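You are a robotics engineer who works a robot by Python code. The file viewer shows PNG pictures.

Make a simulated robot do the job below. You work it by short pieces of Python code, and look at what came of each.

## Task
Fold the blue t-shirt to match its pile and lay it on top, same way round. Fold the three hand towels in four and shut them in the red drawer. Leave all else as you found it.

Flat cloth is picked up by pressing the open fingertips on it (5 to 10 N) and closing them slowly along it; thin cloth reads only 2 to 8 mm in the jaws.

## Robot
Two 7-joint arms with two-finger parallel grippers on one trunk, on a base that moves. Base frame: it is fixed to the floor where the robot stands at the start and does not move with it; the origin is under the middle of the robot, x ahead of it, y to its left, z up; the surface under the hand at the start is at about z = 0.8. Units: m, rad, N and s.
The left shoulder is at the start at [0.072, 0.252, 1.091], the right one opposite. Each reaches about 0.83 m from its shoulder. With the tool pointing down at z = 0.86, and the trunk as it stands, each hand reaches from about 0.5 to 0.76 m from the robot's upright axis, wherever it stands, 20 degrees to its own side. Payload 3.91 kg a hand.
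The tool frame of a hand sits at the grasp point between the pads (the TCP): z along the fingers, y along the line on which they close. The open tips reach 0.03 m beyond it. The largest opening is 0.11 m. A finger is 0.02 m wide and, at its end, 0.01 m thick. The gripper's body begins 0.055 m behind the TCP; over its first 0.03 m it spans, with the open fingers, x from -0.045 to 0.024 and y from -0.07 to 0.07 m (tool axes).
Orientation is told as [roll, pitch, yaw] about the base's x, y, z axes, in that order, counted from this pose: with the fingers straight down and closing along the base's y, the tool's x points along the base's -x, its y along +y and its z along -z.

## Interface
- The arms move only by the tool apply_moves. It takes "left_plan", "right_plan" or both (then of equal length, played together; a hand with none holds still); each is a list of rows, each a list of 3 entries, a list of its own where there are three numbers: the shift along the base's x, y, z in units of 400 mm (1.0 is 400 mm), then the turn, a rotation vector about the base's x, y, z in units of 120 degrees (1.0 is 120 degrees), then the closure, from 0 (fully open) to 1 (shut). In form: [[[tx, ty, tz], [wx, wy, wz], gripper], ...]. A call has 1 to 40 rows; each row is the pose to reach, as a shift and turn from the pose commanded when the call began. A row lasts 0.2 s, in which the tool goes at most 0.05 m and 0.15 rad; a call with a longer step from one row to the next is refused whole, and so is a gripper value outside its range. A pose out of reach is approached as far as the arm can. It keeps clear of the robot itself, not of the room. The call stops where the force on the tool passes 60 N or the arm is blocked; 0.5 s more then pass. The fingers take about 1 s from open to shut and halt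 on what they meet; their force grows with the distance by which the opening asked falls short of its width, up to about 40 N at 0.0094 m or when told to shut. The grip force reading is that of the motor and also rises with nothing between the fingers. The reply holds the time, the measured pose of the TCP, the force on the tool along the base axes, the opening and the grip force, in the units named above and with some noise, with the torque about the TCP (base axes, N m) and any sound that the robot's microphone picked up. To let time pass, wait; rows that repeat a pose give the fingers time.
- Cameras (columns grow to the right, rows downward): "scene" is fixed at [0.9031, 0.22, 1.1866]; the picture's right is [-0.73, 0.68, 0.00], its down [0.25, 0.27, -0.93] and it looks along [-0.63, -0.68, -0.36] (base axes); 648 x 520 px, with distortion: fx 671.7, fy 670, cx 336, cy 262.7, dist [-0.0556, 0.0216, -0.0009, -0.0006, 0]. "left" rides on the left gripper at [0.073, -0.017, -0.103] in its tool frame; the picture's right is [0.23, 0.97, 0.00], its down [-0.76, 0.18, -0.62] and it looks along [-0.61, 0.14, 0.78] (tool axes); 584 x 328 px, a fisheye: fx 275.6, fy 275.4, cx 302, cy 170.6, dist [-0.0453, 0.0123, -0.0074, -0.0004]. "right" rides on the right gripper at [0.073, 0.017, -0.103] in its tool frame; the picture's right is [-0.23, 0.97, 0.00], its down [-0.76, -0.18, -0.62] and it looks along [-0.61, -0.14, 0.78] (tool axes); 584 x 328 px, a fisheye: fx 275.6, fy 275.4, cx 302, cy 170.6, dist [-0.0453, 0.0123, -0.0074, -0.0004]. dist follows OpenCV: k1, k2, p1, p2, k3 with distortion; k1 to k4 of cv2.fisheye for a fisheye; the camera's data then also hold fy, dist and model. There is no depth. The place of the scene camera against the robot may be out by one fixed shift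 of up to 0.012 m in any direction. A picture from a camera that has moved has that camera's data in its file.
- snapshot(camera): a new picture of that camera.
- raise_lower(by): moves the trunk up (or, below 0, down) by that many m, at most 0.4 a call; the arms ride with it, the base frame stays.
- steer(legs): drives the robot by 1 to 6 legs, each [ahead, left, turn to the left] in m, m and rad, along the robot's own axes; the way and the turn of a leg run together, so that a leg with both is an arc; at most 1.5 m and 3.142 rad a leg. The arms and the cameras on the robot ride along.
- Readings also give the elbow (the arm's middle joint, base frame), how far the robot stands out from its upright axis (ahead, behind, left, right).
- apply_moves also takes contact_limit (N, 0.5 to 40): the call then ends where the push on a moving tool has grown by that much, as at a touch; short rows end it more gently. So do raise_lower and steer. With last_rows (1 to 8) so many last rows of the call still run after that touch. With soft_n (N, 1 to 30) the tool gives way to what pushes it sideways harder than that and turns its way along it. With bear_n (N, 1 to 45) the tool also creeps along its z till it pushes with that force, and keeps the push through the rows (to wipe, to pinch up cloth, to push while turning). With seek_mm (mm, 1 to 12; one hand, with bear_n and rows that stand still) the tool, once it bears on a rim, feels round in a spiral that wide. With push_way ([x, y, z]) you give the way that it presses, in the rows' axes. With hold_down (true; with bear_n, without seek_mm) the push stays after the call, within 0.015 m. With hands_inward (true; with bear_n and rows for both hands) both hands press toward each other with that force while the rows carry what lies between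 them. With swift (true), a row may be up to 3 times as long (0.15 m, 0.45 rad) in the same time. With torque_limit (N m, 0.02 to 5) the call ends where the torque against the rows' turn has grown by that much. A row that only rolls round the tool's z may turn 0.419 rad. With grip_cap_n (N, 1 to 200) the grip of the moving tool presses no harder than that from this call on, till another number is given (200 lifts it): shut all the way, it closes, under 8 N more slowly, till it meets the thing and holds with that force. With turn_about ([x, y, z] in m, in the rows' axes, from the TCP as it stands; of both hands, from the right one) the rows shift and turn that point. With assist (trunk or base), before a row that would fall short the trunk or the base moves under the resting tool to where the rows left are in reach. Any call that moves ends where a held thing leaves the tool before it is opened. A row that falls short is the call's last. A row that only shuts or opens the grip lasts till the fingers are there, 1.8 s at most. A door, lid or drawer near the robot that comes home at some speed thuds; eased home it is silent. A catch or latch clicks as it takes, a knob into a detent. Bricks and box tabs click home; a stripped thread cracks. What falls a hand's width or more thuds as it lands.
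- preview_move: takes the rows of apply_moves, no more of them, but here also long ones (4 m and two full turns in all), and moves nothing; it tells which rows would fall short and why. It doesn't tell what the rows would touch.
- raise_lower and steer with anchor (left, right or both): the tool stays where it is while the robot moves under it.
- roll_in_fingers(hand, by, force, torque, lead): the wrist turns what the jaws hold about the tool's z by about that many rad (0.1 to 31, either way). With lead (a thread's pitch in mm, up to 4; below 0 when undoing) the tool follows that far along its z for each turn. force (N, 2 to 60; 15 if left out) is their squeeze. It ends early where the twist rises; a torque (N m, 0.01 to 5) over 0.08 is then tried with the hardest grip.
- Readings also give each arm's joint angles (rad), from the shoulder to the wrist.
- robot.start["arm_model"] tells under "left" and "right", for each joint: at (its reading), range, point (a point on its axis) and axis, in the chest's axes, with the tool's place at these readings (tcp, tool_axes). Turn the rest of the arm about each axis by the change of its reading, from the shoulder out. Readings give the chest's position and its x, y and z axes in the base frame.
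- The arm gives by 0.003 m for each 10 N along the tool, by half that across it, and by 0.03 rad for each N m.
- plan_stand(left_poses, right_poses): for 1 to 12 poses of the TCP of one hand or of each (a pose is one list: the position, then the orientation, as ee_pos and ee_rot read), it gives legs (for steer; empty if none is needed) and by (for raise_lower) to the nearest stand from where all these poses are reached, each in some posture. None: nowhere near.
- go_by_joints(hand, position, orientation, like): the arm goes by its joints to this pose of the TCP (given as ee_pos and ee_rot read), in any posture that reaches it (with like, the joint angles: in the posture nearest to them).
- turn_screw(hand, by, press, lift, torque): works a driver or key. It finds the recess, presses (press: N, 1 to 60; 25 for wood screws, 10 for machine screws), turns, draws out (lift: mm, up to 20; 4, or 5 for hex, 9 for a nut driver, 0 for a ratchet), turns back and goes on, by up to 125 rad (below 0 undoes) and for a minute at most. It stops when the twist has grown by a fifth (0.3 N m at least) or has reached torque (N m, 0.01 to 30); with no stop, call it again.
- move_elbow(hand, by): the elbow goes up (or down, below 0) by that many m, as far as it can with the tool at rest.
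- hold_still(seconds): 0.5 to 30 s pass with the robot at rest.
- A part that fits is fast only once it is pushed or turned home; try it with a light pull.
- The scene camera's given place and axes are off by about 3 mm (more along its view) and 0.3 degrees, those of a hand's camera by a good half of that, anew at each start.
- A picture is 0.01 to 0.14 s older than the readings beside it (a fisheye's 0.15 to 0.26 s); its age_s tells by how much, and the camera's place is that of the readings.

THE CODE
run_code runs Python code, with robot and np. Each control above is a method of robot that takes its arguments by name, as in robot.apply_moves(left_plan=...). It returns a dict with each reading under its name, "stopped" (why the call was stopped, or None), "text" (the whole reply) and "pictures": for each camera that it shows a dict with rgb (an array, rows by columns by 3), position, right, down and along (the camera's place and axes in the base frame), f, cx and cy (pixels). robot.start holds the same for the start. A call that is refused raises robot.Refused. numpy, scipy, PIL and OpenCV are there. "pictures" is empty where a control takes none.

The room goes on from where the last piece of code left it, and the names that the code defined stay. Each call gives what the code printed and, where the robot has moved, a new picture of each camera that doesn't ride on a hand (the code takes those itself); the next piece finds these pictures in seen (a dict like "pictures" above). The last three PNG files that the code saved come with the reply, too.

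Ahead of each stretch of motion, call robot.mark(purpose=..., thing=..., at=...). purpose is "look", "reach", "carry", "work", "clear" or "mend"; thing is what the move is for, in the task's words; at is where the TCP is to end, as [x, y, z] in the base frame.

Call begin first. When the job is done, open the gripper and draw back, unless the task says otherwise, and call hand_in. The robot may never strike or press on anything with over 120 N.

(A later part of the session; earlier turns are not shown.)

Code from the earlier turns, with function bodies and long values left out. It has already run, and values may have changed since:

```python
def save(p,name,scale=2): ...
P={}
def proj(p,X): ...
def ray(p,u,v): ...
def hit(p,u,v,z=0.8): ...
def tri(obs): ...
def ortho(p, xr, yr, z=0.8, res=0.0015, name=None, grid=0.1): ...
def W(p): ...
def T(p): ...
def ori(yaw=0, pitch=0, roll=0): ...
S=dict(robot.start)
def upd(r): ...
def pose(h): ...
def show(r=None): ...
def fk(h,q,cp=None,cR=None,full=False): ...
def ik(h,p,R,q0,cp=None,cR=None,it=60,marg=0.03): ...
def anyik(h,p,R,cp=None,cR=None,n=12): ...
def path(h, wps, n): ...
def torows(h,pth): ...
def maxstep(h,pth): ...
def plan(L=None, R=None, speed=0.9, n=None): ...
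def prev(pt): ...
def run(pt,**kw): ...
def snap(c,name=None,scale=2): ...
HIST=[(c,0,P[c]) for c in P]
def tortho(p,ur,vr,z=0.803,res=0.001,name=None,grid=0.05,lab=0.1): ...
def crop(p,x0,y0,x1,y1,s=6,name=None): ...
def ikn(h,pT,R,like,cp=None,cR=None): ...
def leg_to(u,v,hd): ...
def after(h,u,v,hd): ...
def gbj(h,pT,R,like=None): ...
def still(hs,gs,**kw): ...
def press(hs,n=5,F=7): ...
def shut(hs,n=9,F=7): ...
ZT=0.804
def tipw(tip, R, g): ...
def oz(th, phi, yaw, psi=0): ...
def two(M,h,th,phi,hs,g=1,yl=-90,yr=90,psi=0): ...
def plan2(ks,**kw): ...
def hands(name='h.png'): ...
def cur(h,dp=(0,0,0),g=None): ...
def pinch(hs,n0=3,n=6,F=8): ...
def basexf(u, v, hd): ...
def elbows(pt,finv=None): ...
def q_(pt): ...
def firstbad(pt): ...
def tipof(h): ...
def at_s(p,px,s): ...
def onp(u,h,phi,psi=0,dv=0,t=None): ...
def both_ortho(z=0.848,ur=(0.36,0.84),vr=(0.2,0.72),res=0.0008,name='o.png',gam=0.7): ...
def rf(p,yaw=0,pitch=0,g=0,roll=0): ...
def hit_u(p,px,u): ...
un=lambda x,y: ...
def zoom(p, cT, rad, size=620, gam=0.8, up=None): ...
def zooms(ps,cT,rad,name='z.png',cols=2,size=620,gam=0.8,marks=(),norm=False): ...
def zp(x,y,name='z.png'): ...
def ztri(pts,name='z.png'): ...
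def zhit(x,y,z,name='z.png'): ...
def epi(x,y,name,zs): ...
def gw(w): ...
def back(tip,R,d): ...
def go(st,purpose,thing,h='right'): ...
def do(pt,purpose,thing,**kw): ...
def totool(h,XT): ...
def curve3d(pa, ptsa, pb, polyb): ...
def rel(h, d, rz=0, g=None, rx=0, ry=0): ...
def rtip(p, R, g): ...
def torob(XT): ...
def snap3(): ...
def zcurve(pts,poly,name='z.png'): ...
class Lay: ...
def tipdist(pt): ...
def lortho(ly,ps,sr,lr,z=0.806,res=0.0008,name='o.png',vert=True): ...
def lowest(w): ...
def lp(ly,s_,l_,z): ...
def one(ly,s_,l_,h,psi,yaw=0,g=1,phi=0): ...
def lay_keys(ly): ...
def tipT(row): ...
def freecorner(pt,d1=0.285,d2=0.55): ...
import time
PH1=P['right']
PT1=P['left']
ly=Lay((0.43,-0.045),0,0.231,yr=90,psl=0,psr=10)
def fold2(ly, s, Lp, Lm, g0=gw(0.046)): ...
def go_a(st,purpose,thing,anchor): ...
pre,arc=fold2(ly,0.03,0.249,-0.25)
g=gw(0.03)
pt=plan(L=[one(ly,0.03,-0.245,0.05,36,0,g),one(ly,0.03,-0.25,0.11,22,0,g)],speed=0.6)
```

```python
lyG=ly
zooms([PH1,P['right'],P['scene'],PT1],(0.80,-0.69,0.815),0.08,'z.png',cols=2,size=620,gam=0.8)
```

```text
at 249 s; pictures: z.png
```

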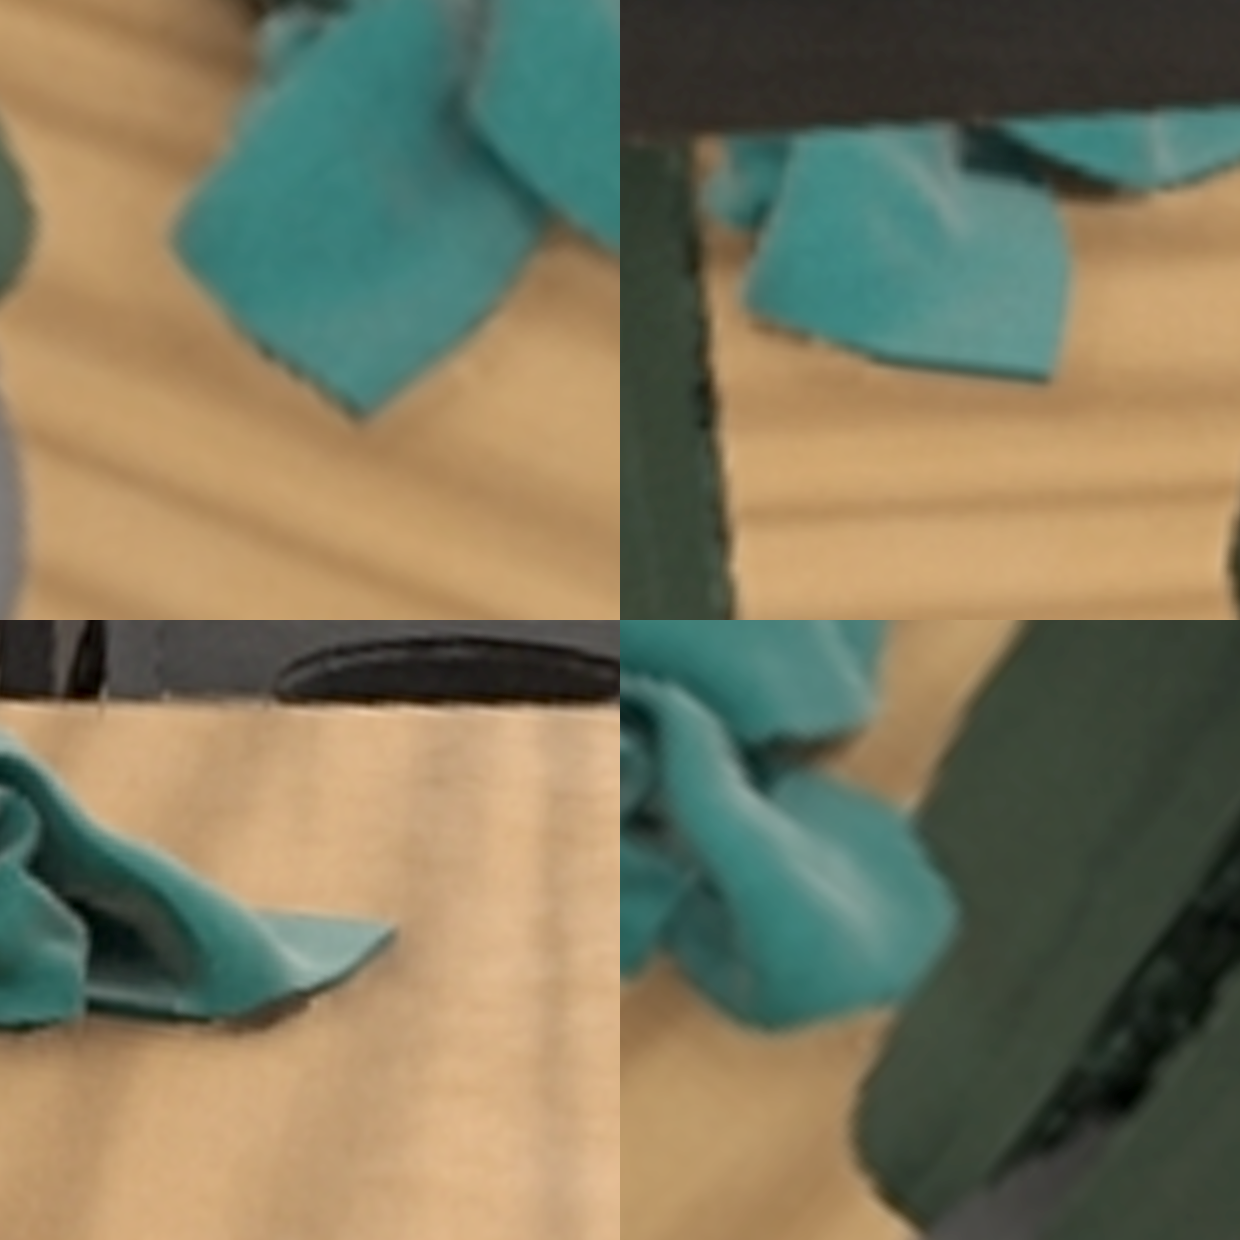

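```python
print(ztri([(366,418),(1052,380),(398,931)]))
print(ztri([(172,240),(745,305),(225,1018)]))
print('edge A',zhit(260,345,0.808),zhit(880,362,0.808))
print('edge B',zhit(480,320,0.81),zhit(1070,262,0.81),zhit(545,225,0.81),zhit(1048,185,0.81))
tortho(P['right'],(0.72,0.9),(-0.78,-0.6),z=0.812,res=0.0003,name='o.png',grid=0.02,lab=0.04)
```

```text
(array([ 0.7775, -0.7176,  0.807 ]), [0.0012, 0.0011, 0.0005])
(array([ 0.8184, -0.6413,  0.8064]), [0.0025, 0.0017, 0.0013])
edge A [ 0.789  -0.6811  0.808 ] [ 0.7882 -0.676   0.808 ]
edge B [ 0.8208 -0.7291  0.81  ] [ 0.8253 -0.7316  0.81  ] [ 0.8626 -0.7302  0.81  ] [ 0.8663 -0.7324  0.81  ]
at 249 s; pictures: o.png
```

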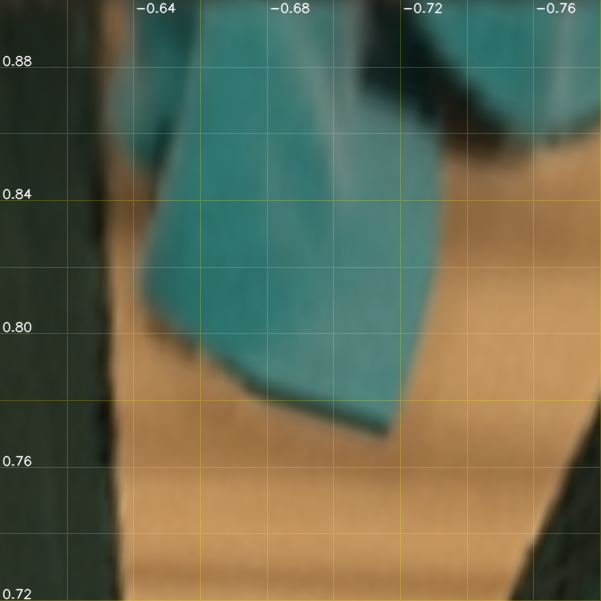

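```python
print(type(HIST),len(HIST))
try:
    for i in range(len(HIST)-24,len(HIST)):
        e=HIST[i]; print(i,type(e), (e[0],e[1] if not isinstance(e[1],dict) else np.round(T(e[1]['position']),3)) if isinstance(e,(tuple,list)) else np.round(T(e['position']),3))
except Exception as e: print(e)
```

```text
<class 'list'> 188
164 <class 'tuple'> ('left', 229.1)
165 <class 'tuple'> ('right', 229.1)
166 <class 'tuple'> ('left', 229.1)
167 <class 'tuple'> ('right', 229.1)
168 <class 'tuple'> ('scene', 237.2)
169 <class 'tuple'> ('left', 237.2)
170 <class 'tuple'> ('right', 237.2)
171 <class 'tuple'> ('left', 237.2)
172 <class 'tuple'> ('right', 237.2)
173 <class 'tuple'> ('scene', 240.8)
174 <class 'tuple'> ('left', 240.8)
175 <class 'tuple'> ('right', 240.8)
176 <class 'tuple'> ('left', 240.8)
177 <class 'tuple'> ('right', 240.8)
178 <class 'tuple'> ('scene', 244.9)
179 <class 'tuple'> ('left', 244.9)
180 <class 'tuple'> ('right', 244.9)
181 <class 'tuple'> ('left', 244.9)
182 <class 'tuple'> ('right', 244.9)
183 <class 'tuple'> ('scene', 248.7)
184 <class 'tuple'> ('left', 248.7)
185 <class 'tuple'> ('right', 248.7)
186 <class 'tuple'> ('left', 248.7)
187 <class 'tuple'> ('right', 248.7)
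at 249 s; pictures: none, as the robot has not moved
```

```python
def hp(c,t):
    return [e[2] for e in HIST if e[0]==c and abs(e[1]-t)<0.05][-1]
print([(e[0],e[1]) for e in HIST[-50:-20]])
ps=[hp('left',229.1),hp('right',229.1),hp('left',217.7),hp('right',217.7)]
zooms(ps,(0.10,-0.123,0.42),0.3,'z.png',cols=2,size=620,gam=0.7)
```

```text
[('scene', 204.1), ('left', 204.1), ('right', 204.1), ('left', 204.1), ('right', 204.1), ('left', 209.9), ('right', 209.9), ('scene', 209.9), ('left', 209.9), ('right', 209.9), ('left', 217.7), ('right', 217.7), ('scene', 217.7), ('left', 217.7), ('right', 217.7), ('scene', 222.9), ('left', 222.9), ('right', 222.9), ('left', 222.9), ('right', 222.9), ('scene', 226.4), ('left', 226.4), ('right', 226.4), ('left', 226.4), ('right', 226.4), ('scene', 229.1), ('left', 229.1), ('right', 229.1), ('left', 229.1), ('right', 229.1)]
at 249 s; pictures: z.png
```

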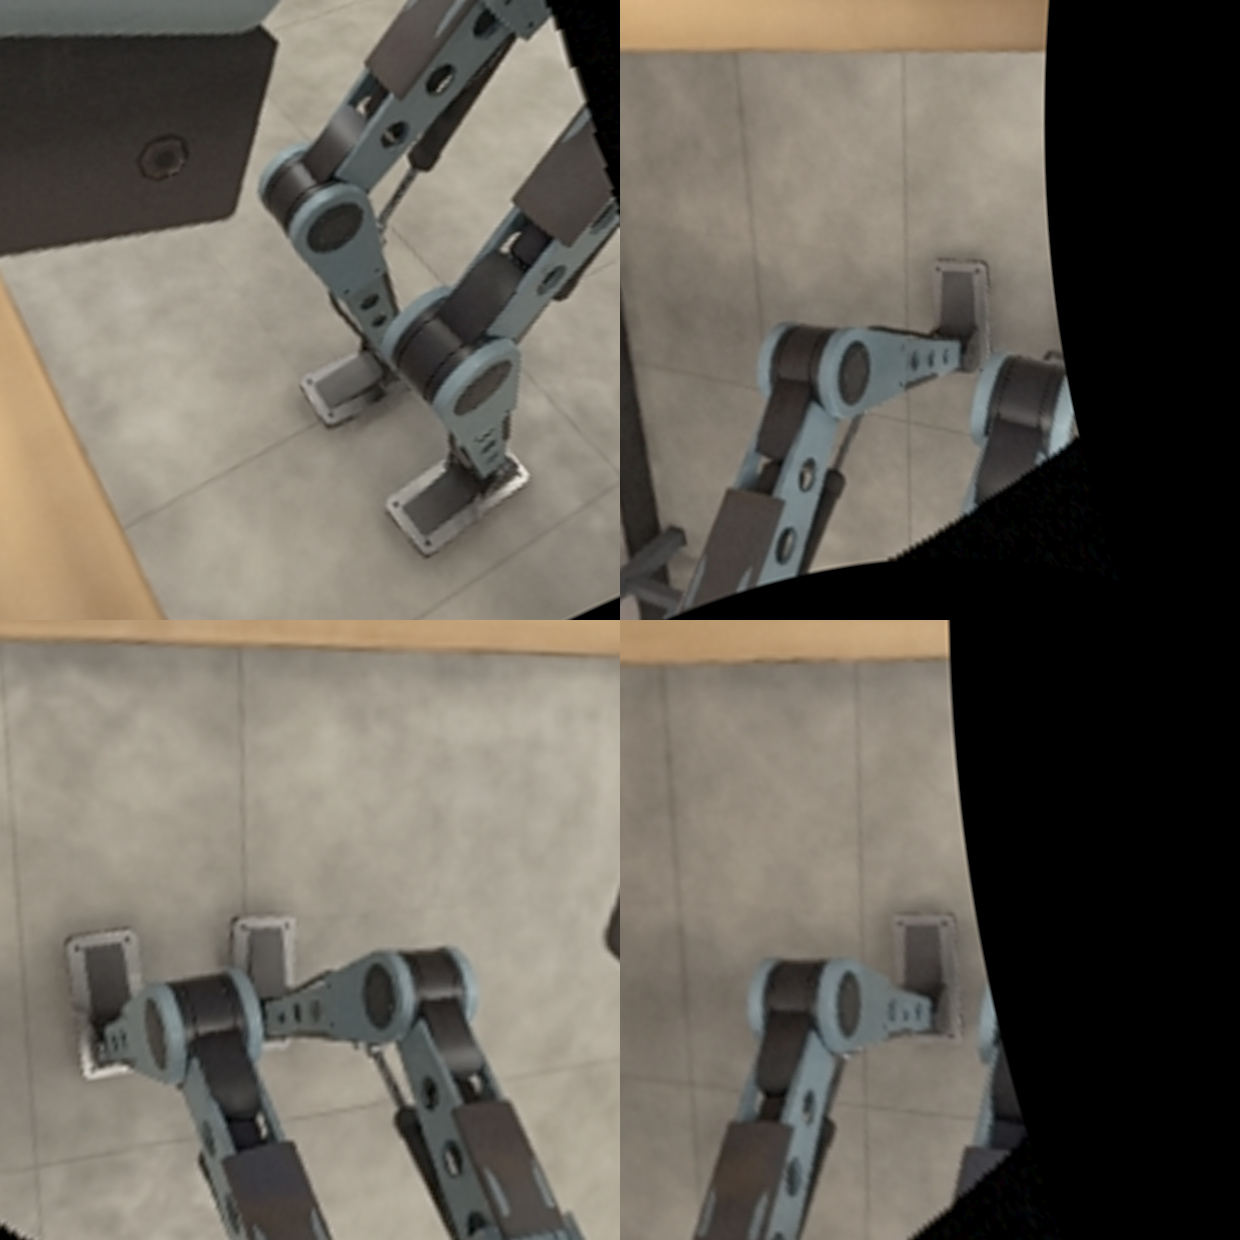

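```python
k=ztri([(335,228),(853,372),(378,995),(850,995)]); print('knee',k, k[0][:2]-[-0.082,-0.123])
print('toe',zhit(316,402,0.02)[:2]-[-0.082,-0.123])
C=np.array([0.7765,-0.7176]); eA=np.array([np.cos(np.radians(73)),np.sin(np.radians(73))]); eB=np.array([np.cos(np.radians(-16)),np.sin(np.radians(-16))])
cen=C+0.016*eB+0.012*eA; print(cen)
def tk(h,g,phi=5): return tipw([cen[0],cen[1],ZT+h],oz(-17,phi,0,4),g)
for st in [(0.11,-0.55,-10),(0.11,-0.58,-10),(0.10,-0.58,-12),(0.12,-0.55,-12),(0.09,-0.60,-10)]:
    f,finv=basexf(*st)
    pt=plan(R=[f(tk(0.06,gw(0.04))),f(tk(0.0,gw(0.04))),rtip([0.66,-0.12,1.0],oz(0,20,20,0),1),rtip([0.62,-0.15,1.355],oz(0,52,90,0),1)],L=[rtip([0.48,0.2,1.0],oz(-20,30,0,0),gw(0.04))]*4,speed=1.0)
    print(st,firstbad(pt), np.round(T(finv(rtip([0.62,-0.15,1.355],oz(0,52,90,0),1))[0]),3))
```

```text
knee (array([ 0.0824, -0.1065,  0.5599]), [0.0132, 0.0113, 0.0178, 0.014]) [0.1644 0.0165]
toe [ 0.1073 -0.1037]
[ 0.79538865 -0.71053454]
Traceback (most recent call last):
  File "code119", line 9, in <module>
    print(st,firstbad(pt), np.round(T(finv(rtip([0.62,-0.15,1.355],oz(0,52,90,0),1))[0]),3))
                                      ~~~~^^^^^^^^^^^^^^^^^^^^^^^^^^^^^^^^^^^^^^^^^^
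  File "code24", line 7, in <lambda>
    finv=lambda p:np.array([u,v,0])+Q.inv().apply(np.asarray(p)-b0)
                                                  ~~~~~~~~~~^^^
ValueError: setting an array element with a sequence. The requested array has an inhomogeneous shape after 1 dimensions. The detected shape was (3,) + inhomogeneous part.
at 249 s; pictures: scene
```

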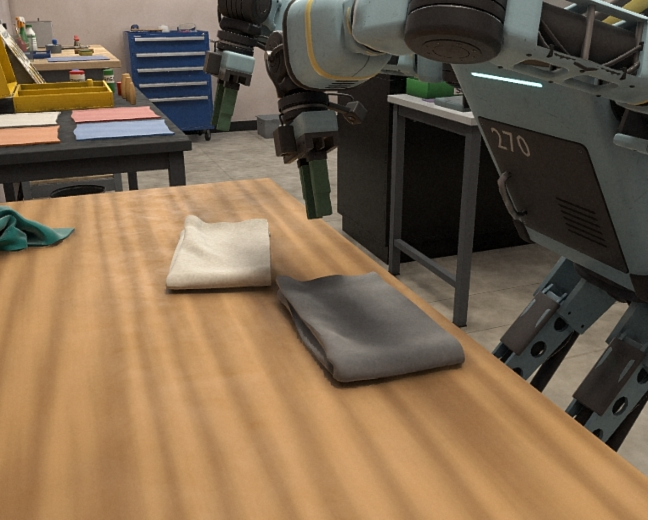

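```python
k=ztri([(335,228),(378,995)]); print('knee',k, k[0][:2]-[-0.082,-0.123])
k=ztri([(853,372),(850,995)]); print('knee',k, k[0][:2]-[-0.082,-0.123])
for st in [(0.11,-0.55,-10),(0.11,-0.58,-10),(0.10,-0.58,-12),(0.12,-0.55,-12),(0.09,-0.60,-10)]:
    f,finv=basexf(*st)
    pt=plan(R=[f(tk(0.06,gw(0.04))),f(tk(0.0,gw(0.04))),rtip([0.66,-0.12,1.0],oz(0,20,20,0),1),rtip([0.62,-0.15,1.355],oz(0,52,90,0),1)],L=[rtip([0.48,0.2,1.0],oz(-20,30,0,0),gw(0.04))]*4,speed=1.0)
    print(st,len(pt['left']),firstbad(pt), np.round(finv(rtip([0.62,-0.15,1.355],oz(0,52,90,0),1)[0]),3))
```

```text
knee (array([ 0.028 , -0.1923,  0.4316]), [0.0011, 0.0011]) [ 0.11   -0.0693]
knee (array([ 0.0368, -0.0539,  0.4547]), [0.0016, 0.0016]) [0.1188 0.0691]
(0.11, -0.55, -10) 39 ok [ 0.671 -0.801  1.373]
(0.11, -0.58, -10) 41 ['right rows 16-17/40 the arm is stretched tcp [ 0.69 -0.33  0.85] wrist [ 0.67 -0.34  1.04] short 0.012'] [ 0.671 -0.831  1.373]
(0.1, -0.58, -12) 43 ["right rows 12-18/40 the arm would meet the robot's bod tcp [ 0.69 -0.31  0.93] wrist [ 0.67 -0.32  1.12] short 0.009"] [ 0.652 -0.851  1.373]
(0.12, -0.55, -12) 41 ok [ 0.672 -0.821  1.373]
(0.09, -0.6, -10) 43 ['right rows 12-19/40 the arm is stretched tcp [ 0.7  -0.31  0.93] wrist [ 0.67 -0.32  1.12] short 0.016'] [ 0.651 -0.851  1.373]
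at 249 s; pictures: scene
```

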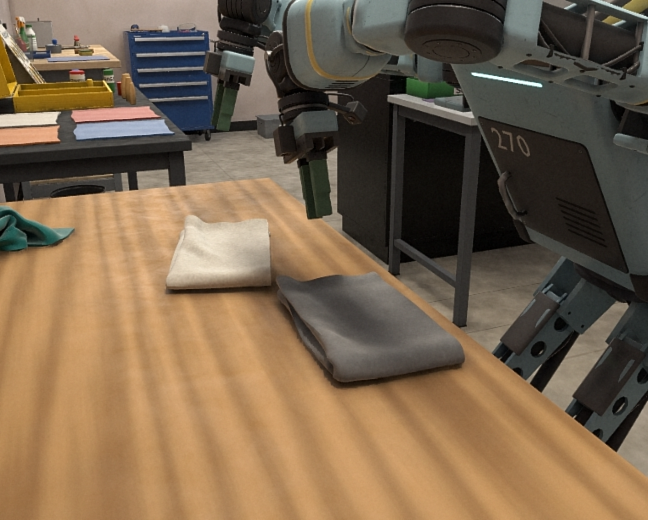

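```python
print(np.round(torob(T(S['right_elbow'])),3))
go((0.115,-0.55,-10),'reach','teal hand towel: stand before it')
g=gw(0.04)
pt=plan(R=[tk(0.05,g)],L=[rtip([0.48,0.13,1.0],oz(-55,62,0),g)],speed=0.9)
print(firstbad(pt),len(pt['left']))
do(pt,'reach','teal hand towel: its free corner')
time.sleep(0.4)
snap3(); hands()
tortho(P['right'],(0.72,0.9),(-0.78,-0.6),z=0.807,res=0.0003,name='o.png',grid=0.02,lab=0.04)
```

```text
[ 0.238 -0.54   1.099]
left T [ 0.5721 -0.6258  0.9413] rpy [ 22.3  -0.3 -10.2] F [-0.7  0.1  0.1] w 0.0299 gf 0.1 q [ 2.4   0.   -1.85  1.51  1.83 -1.71  1.43]
right T [ 0.5548 -0.9856  1.0103] rpy [ -0.1 -15.2 -10. ] F [ 0.4  0.1 -0.5] w 0.0398 gf 0.2 q [ 2.06  1.15 -1.22  1.94  1.48 -1.68  0.76]
base T [ 0.115 -0.549] hd -9.9 chest [ 0.168 -0.558  1.104] t 251.4
ok 12
   left joints allow a turn about the tool's z of : [3.665, -2.618]
   right joints allow a turn about the tool's z of : [2.269, -3.665]
left T [ 0.5996 -0.4805  1.0138] rpy [ -0.1 -61.9 -64.8] F [-0.3  0.2 -0.6] w 0.0389 gf 0.1 q [ 2.35  1.22 -1.82  2.36  1.26 -0.45  0.41]
right T [ 0.7929 -0.7129  0.8834] rpy [  3.8  -4.9 -16.8] F [ 0.1 -0.4 -0.2] w 0.0398 gf 0.1 q [ 2.01 -0.12 -1.33  0.42  1.31 -1.48  0.65]
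base T [ 0.115 -0.55 ] hd -9.9 chest [ 0.169 -0.559  1.105] t 254.6
at 255 s; pictures: scene, h.png, o.png
```

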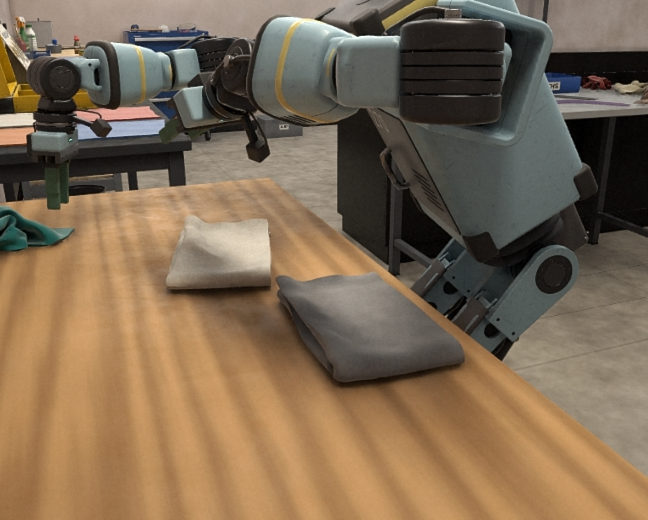

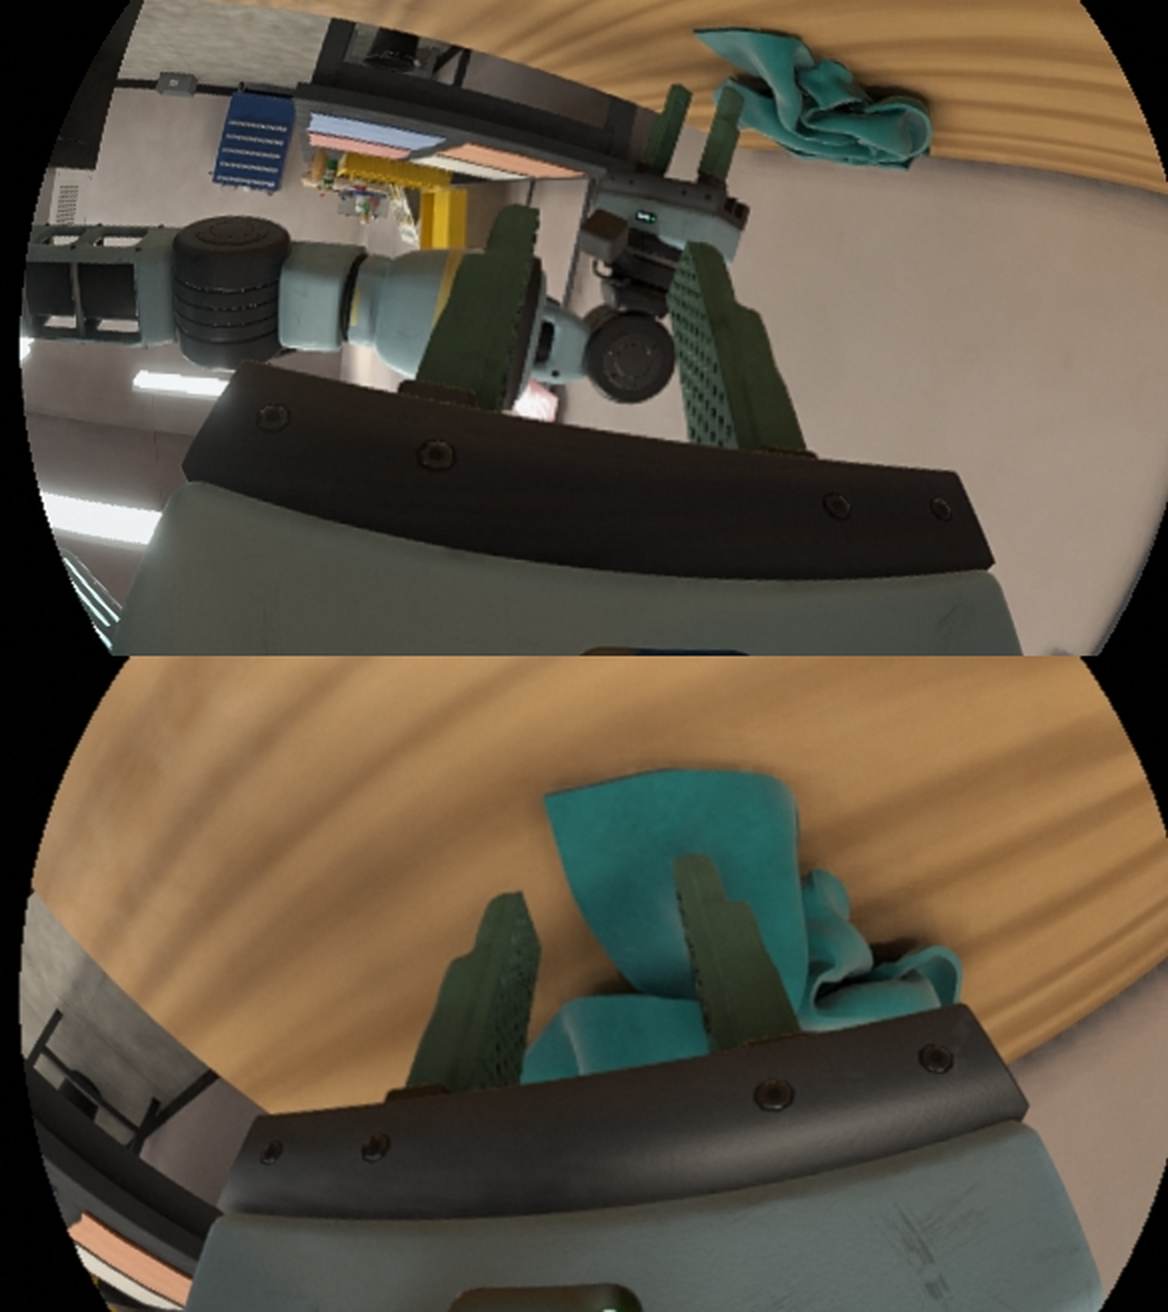

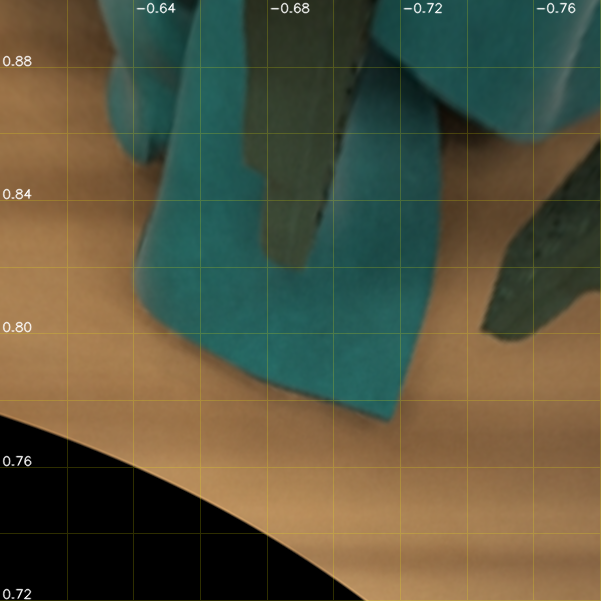

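```python
C=np.array([0.7745,-0.717]); cen=C+0.016*eB+0.012*eA
pt=plan(R=[tk(0.009,g)],speed=0.5)
do(pt,'reach','teal hand towel: its free corner')
robot.mark(purpose='reach',thing='teal hand towel: pinch the corner',at=list(S['right_ee_pos']))
pinch(('right',),n0=3,n=5,F=7)
print(S['right_grip_width'],tipof('right'))
snap3(); hands()
```

```text
right joints allow a turn about the tool's z of : [2.269, -3.665]
left T [ 0.5997 -0.481   1.0141] rpy [ -0.1 -61.8 -64.7] F [-0.4  0.1 -0.7] w 0.0389 gf 0.0 q [ 2.35  1.22 -1.82  2.36  1.26 -0.46  0.41]
right T [ 0.7897 -0.7111  0.8428] rpy [  4.3  -5.  -17. ] F [ 0.1 -0.1 -0.6] w 0.0398 gf 0.1 q [ 1.94 -0.11 -1.33  0.45  1.28 -1.42  0.66]
base T [ 0.115 -0.55 ] hd -9.9 chest [ 0.169 -0.559  1.105] t 255.9
   left_mean force : [-0.36, 0.15, -0.65]
   right_mean force : [0.23, 0.5, 5.22]
   right joints allow a turn about the tool's z of : [2.269, -3.665]
left T [ 0.599  -0.4808  1.0144] rpy [ -0.1 -61.9 -64.7] F [-0.4  0.1 -0.7] w 0.0389 gf 0.0 q [ 2.35  1.22 -1.82  2.36  1.26 -0.46  0.41]
right T [ 0.7914 -0.7091  0.8357] rpy [  4.7  -5.4 -17.3] F [-0.3  0.7  6.8] w 0.0041 gf 39.5 q [ 1.93 -0.13 -1.32  0.41  1.27 -1.4   0.65]
base T [ 0.115 -0.55 ] hd -9.9 chest [ 0.168 -0.559  1.105] t 259.5
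0.0041 [ 0.7948537  -0.70760846  0.8059328 ]
at 260 s; pictures: scene, h.png
```

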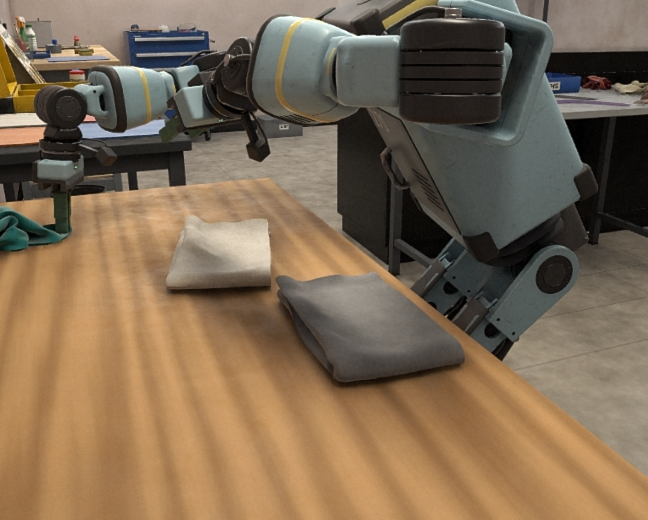

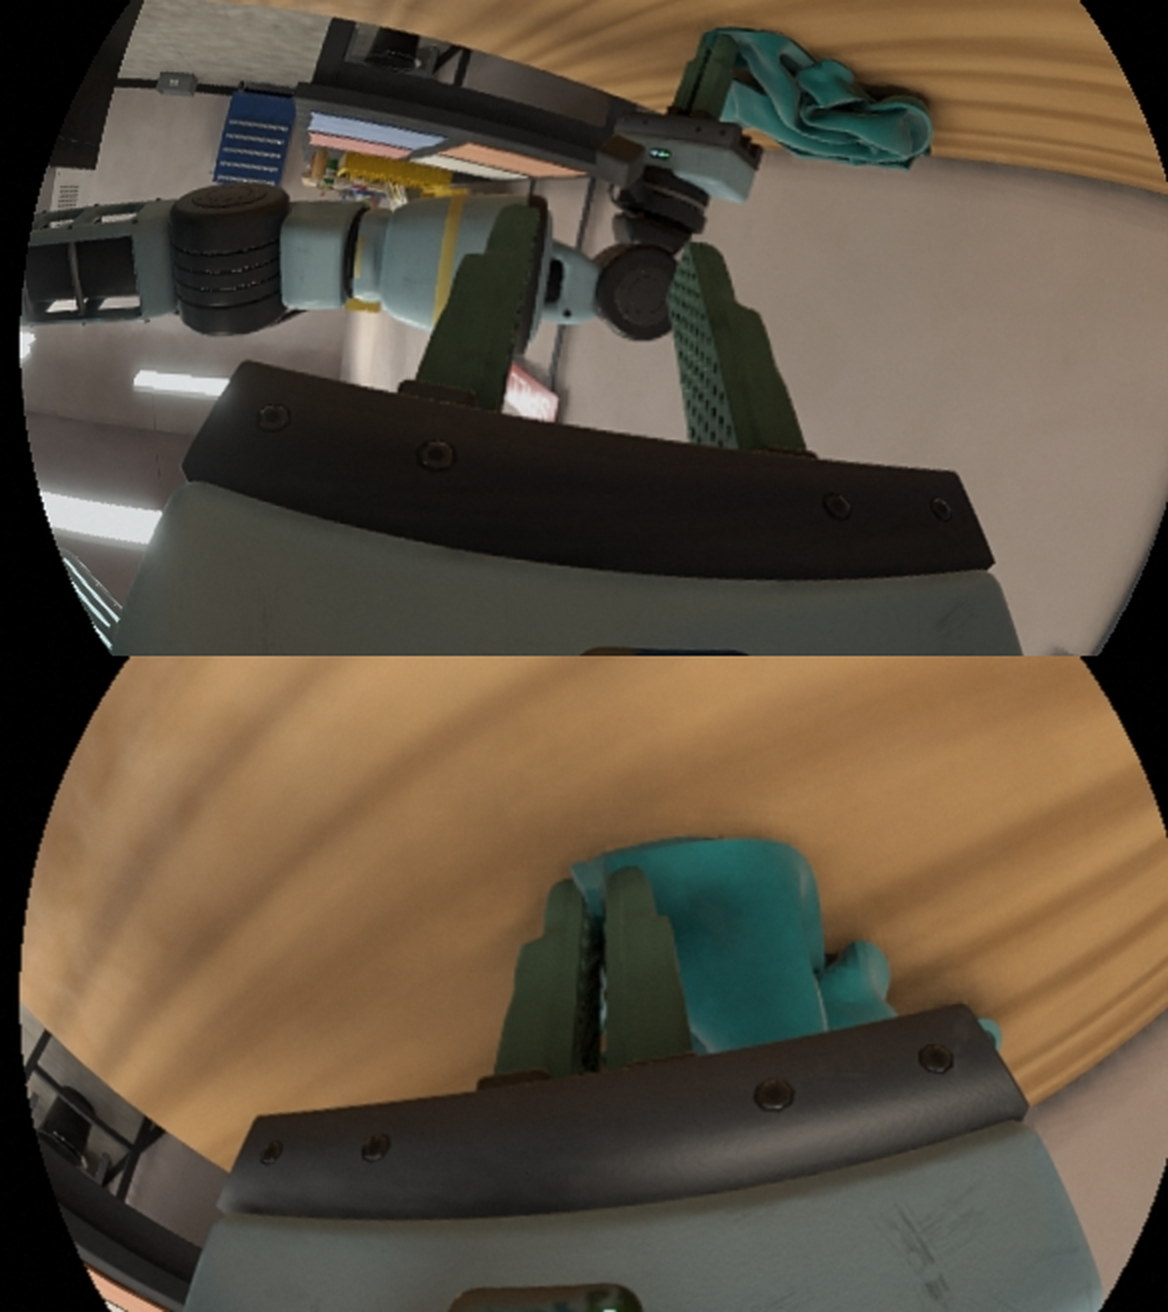

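```python
pt=plan(R=[rtip([0.68,-0.06,0.90],oz(0,12,5,2),1),rtip([0.65,-0.12,1.10],oz(0,28,40,0),1),rtip([0.62,-0.15,1.355],oz(0,52,90,0),1)],speed=0.75)
print(firstbad(pt),len(pt['right']))
do(pt,'work','teal hand towel: lift it out by the corner')
time.sleep(3)
snap3(); hands()
crop(P['scene'],40,0,260,260,4,'c1.png')
```

```text
ok 18
   right joints allow a turn about the tool's z of : [4.014, -2.269]
left T [ 0.5997 -0.4811  1.014 ] rpy [ -0.2 -61.8 -64.7] F [-0.5  0.  -0.5] w 0.0389 gf 0.0 q [ 2.38  1.21 -1.84  2.36  1.26 -0.45  0.42]
right T [ 0.6764 -0.8001  1.3687] rpy [-52.6   0.1  80. ] F [ 0.1 -0.1 -1.3] w 0.0039 gf 40.0 q [ 2.71  0.39 -1.23  1.28  1.23 -1.69 -0.76]
base T [ 0.115 -0.55 ] hd -9.9 chest [ 0.169 -0.559  1.104] t 263.8
at 267 s; pictures: scene, h.png, c1.png
```

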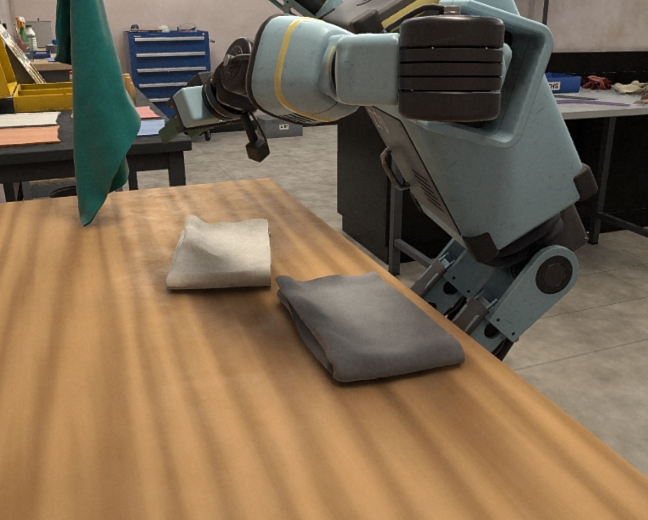

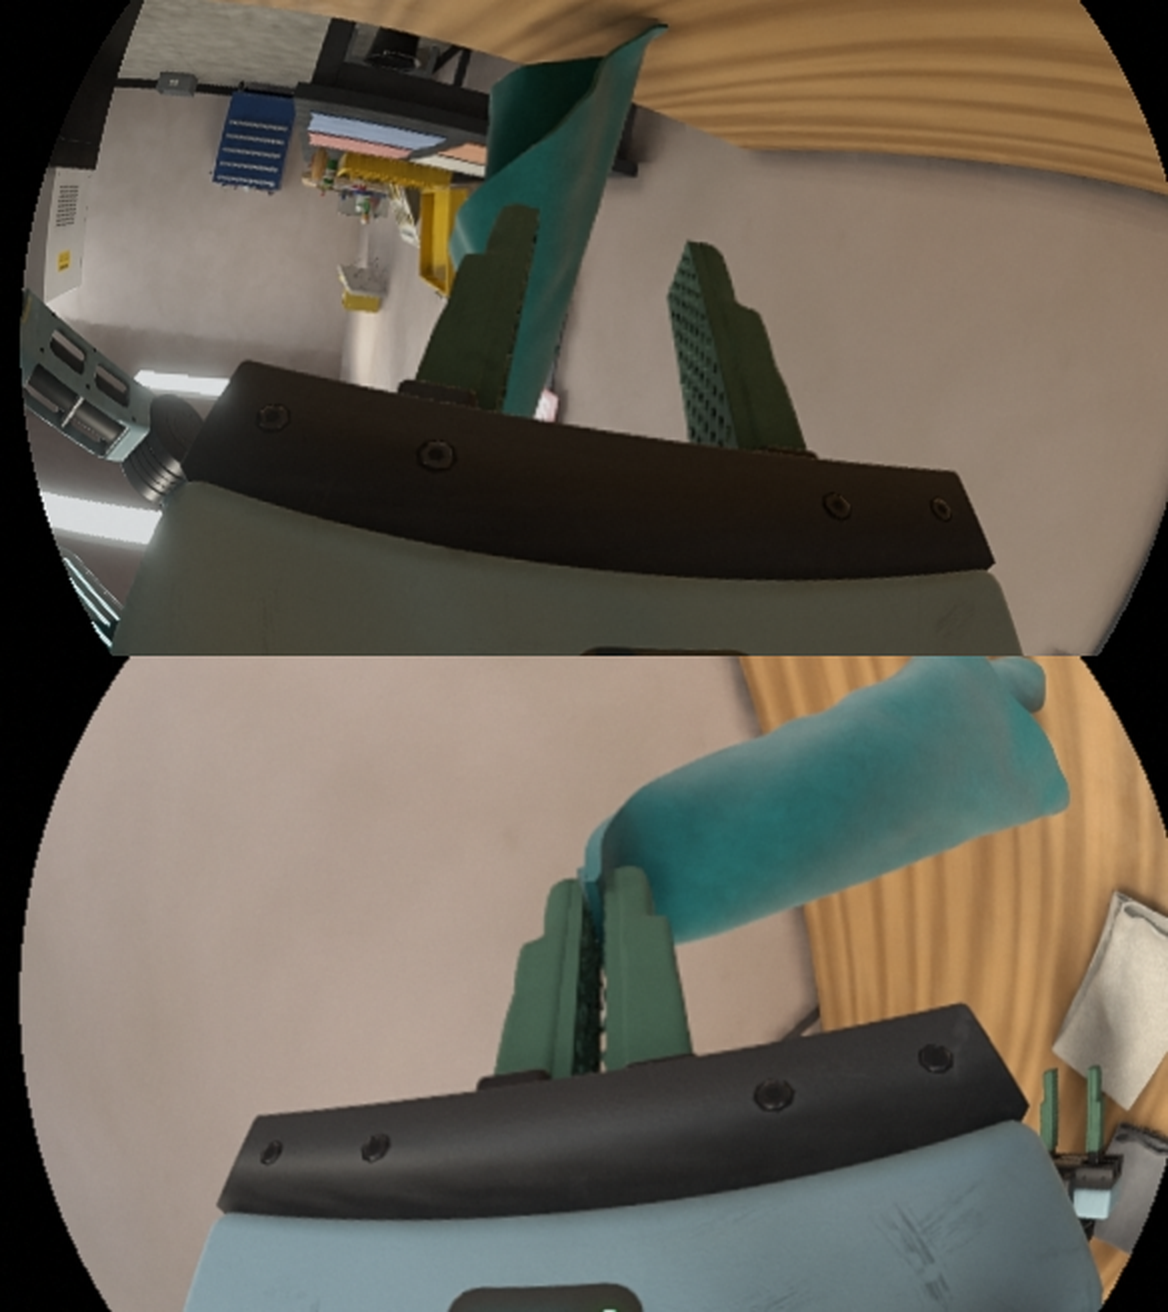

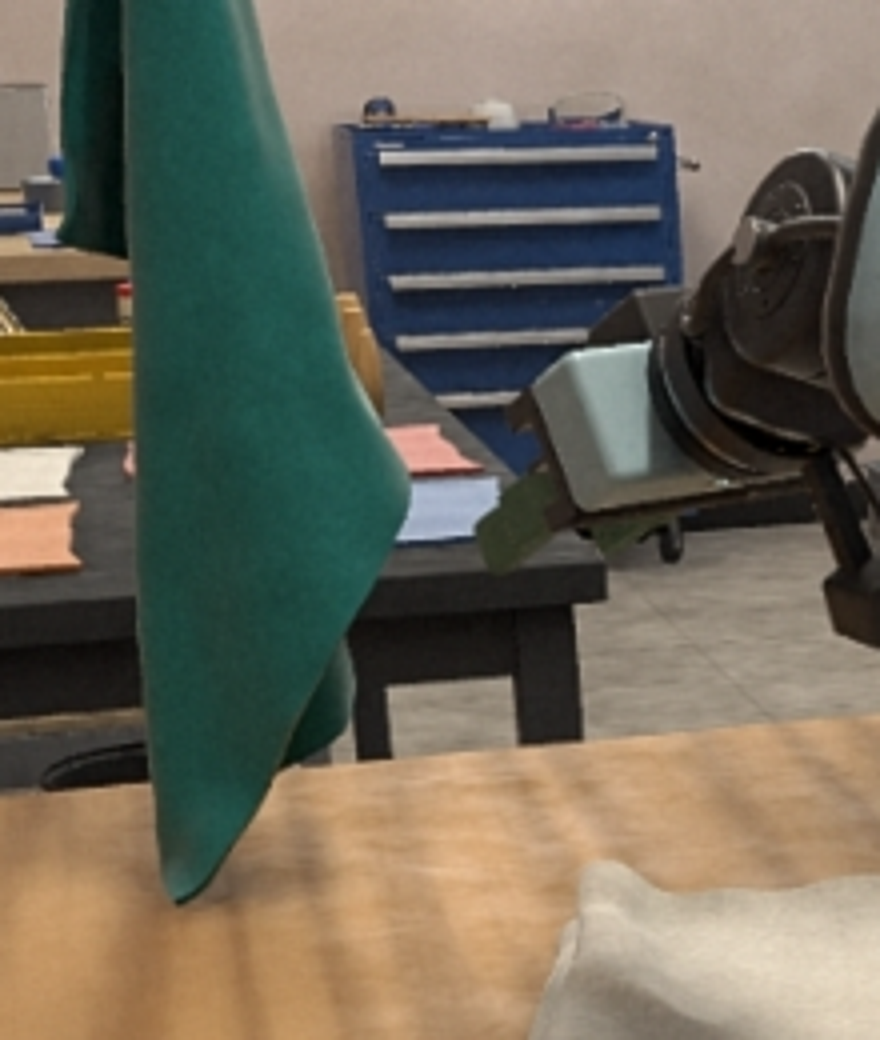

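```python
time.sleep(3)
snap3()
zooms([P['left'],P['scene'],P['right']],(0.71,-0.78,0.95),0.17,'z.png',cols=2,size=620,gam=0.6)
```

```text
at 270 s; pictures: z.png
```

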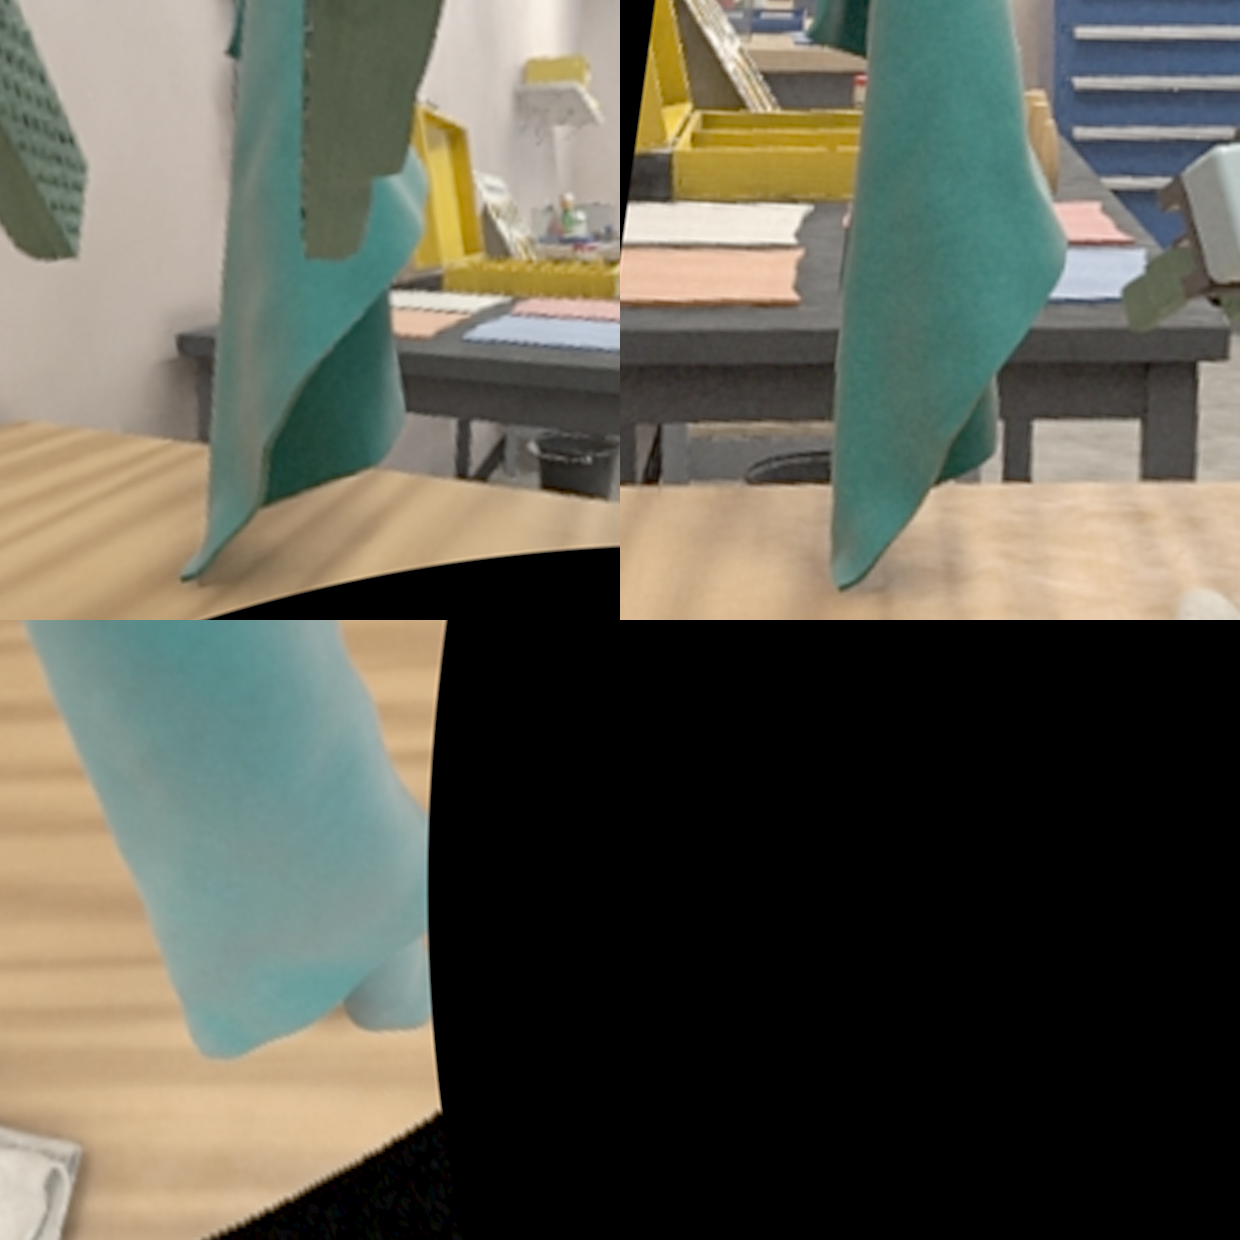

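```python
print('bottom',ztri([(183,579),(842,589)]))
print('bulge',ztri([(424,225),(1066,260),(215,1055)]))
print('low loop',ztri([(395,445),(995,452),(365,1022)]))
print('upper corner',ztri([(226,52),(808,40)]))
print(tipof('right'))
zooms([P['left'],P['scene'],P['right']],(0.71,-0.80,1.15),0.22,'z2.png',cols=2,size=620,gam=0.6)
```

```text
bottom (array([ 0.7596, -0.7258,  0.8083]), [0.0006, 0.0006])
bulge (array([ 0.6367, -0.7393,  0.9902]), [0.0069, 0.007, 0.0005])
low loop (array([ 0.6709, -0.803 ,  0.8682]), [0.0052, 0.0045, 0.002])
upper corner (array([ 0.7753, -0.8053,  1.0966]), [0.0007, 0.0007])
[ 0.6999056  -0.80431737  1.35047773]
at 270 s; pictures: z2.png
```

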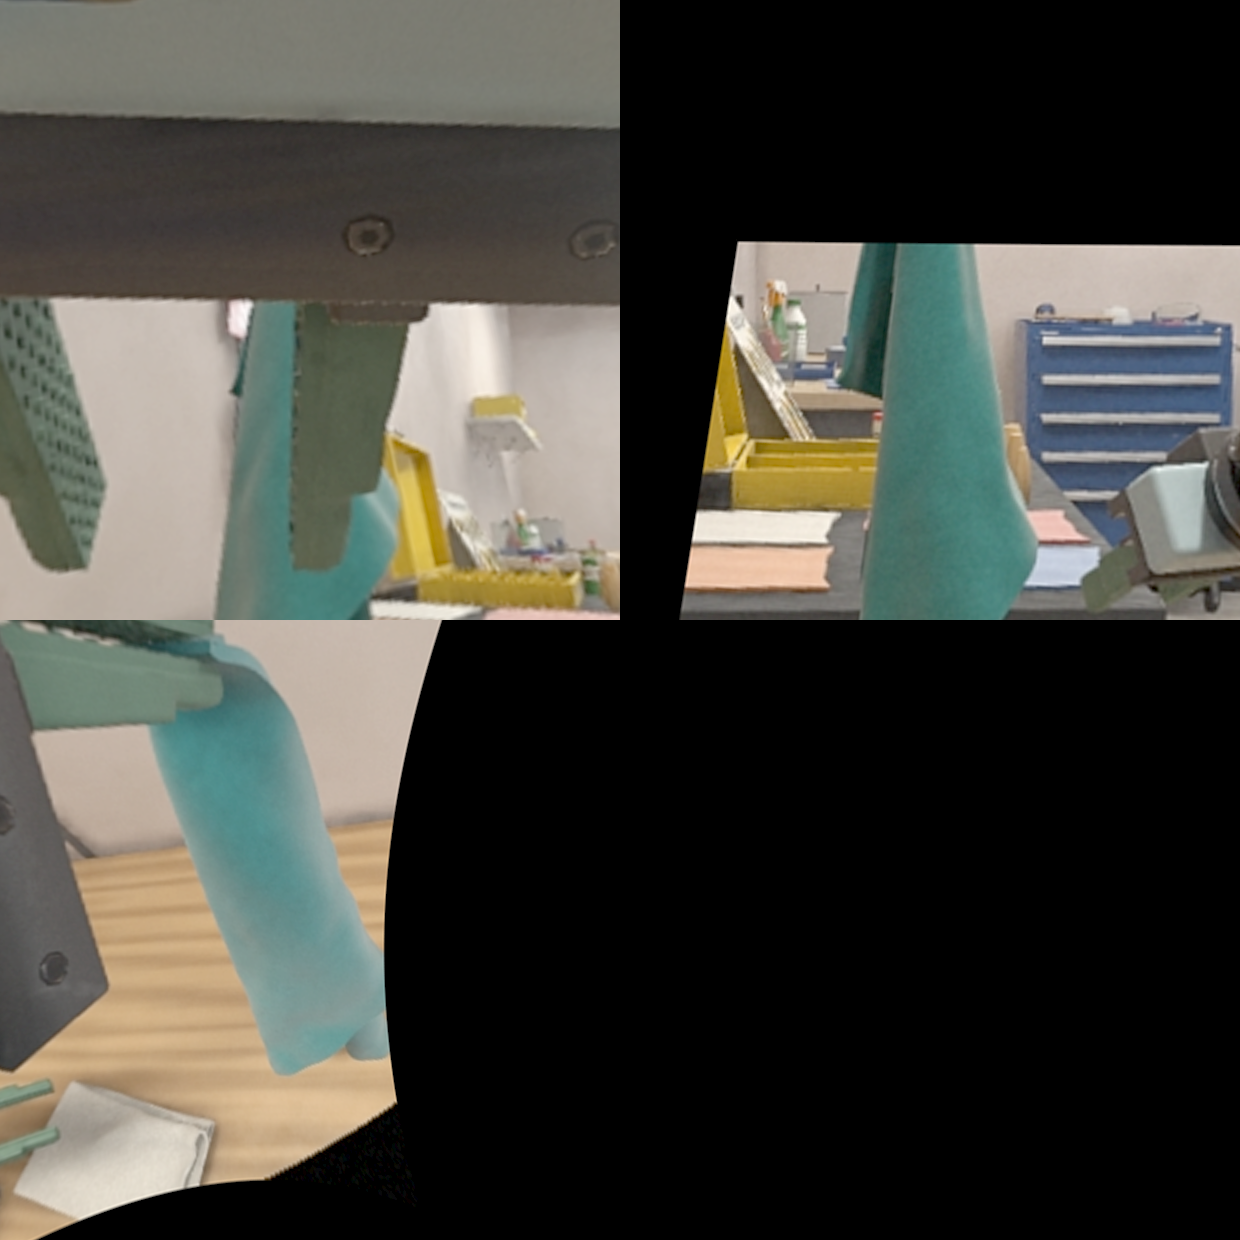

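```python
for (x,y,z,th,phi,yaw) in [(0.56,-0.14,1.375,80,55,100),(0.56,-0.14,1.375,70,55,115),(0.58,-0.14,1.375,70,58,115),(0.56,-0.14,1.39,80,60,100),(0.54,-0.14,1.39,90,60,100),(0.58,-0.15,1.37,60,55,125),(0.60,-0.15,1.365,45,55,140)]:
    k=rtip([x,y,z],oz(th,phi,yaw,0),1)
    pt=plan(R=[k],speed=0.9)
    print((x,y,z,th,phi,yaw),firstbad(pt),np.round(k[0],3))
```

```text
(0.56, -0.14, 1.375, 80, 55, 100) ok [ 0.635 -0.807  1.392]
(0.56, -0.14, 1.375, 70, 55, 115) ok [ 0.631 -0.805  1.392]
(0.58, -0.14, 1.375, 70, 58, 115) ok [ 0.65  -0.809  1.391]
(0.56, -0.14, 1.39, 80, 60, 100) ok [ 0.634 -0.808  1.405]
(0.54, -0.14, 1.39, 90, 60, 100) ok [ 0.619 -0.806  1.405]
(0.58, -0.15, 1.37, 60, 55, 125) ok [ 0.645 -0.816  1.387]
(0.6, -0.15, 1.365, 45, 55, 140) ok [ 0.66  -0.814  1.382]
at 271 s; pictures: scene
```

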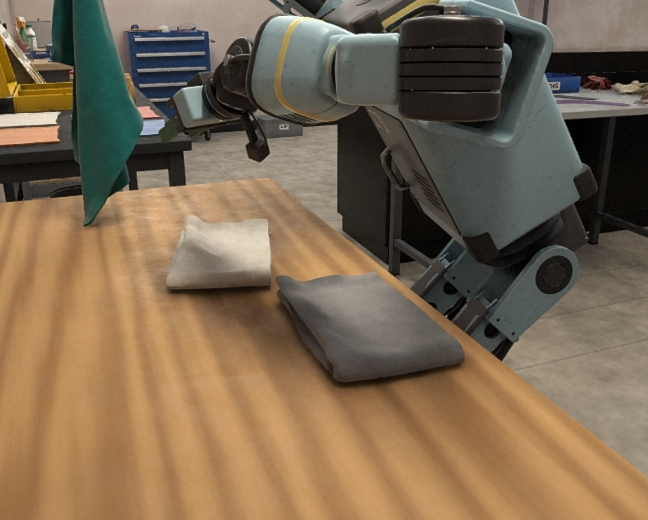

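```python
snap3()
zooms([P['left'],P['scene']],(0.71,-0.78,0.95),0.17,'z.png',cols=2,size=620,gam=0.6)
time.sleep(1.0)
snap3()
zooms([P['left'],P['scene']],(0.71,-0.78,0.95),0.17,'z2.png',cols=2,size=620,gam=0.6)
```

```text
at 271 s; pictures: z.png, z2.png
```

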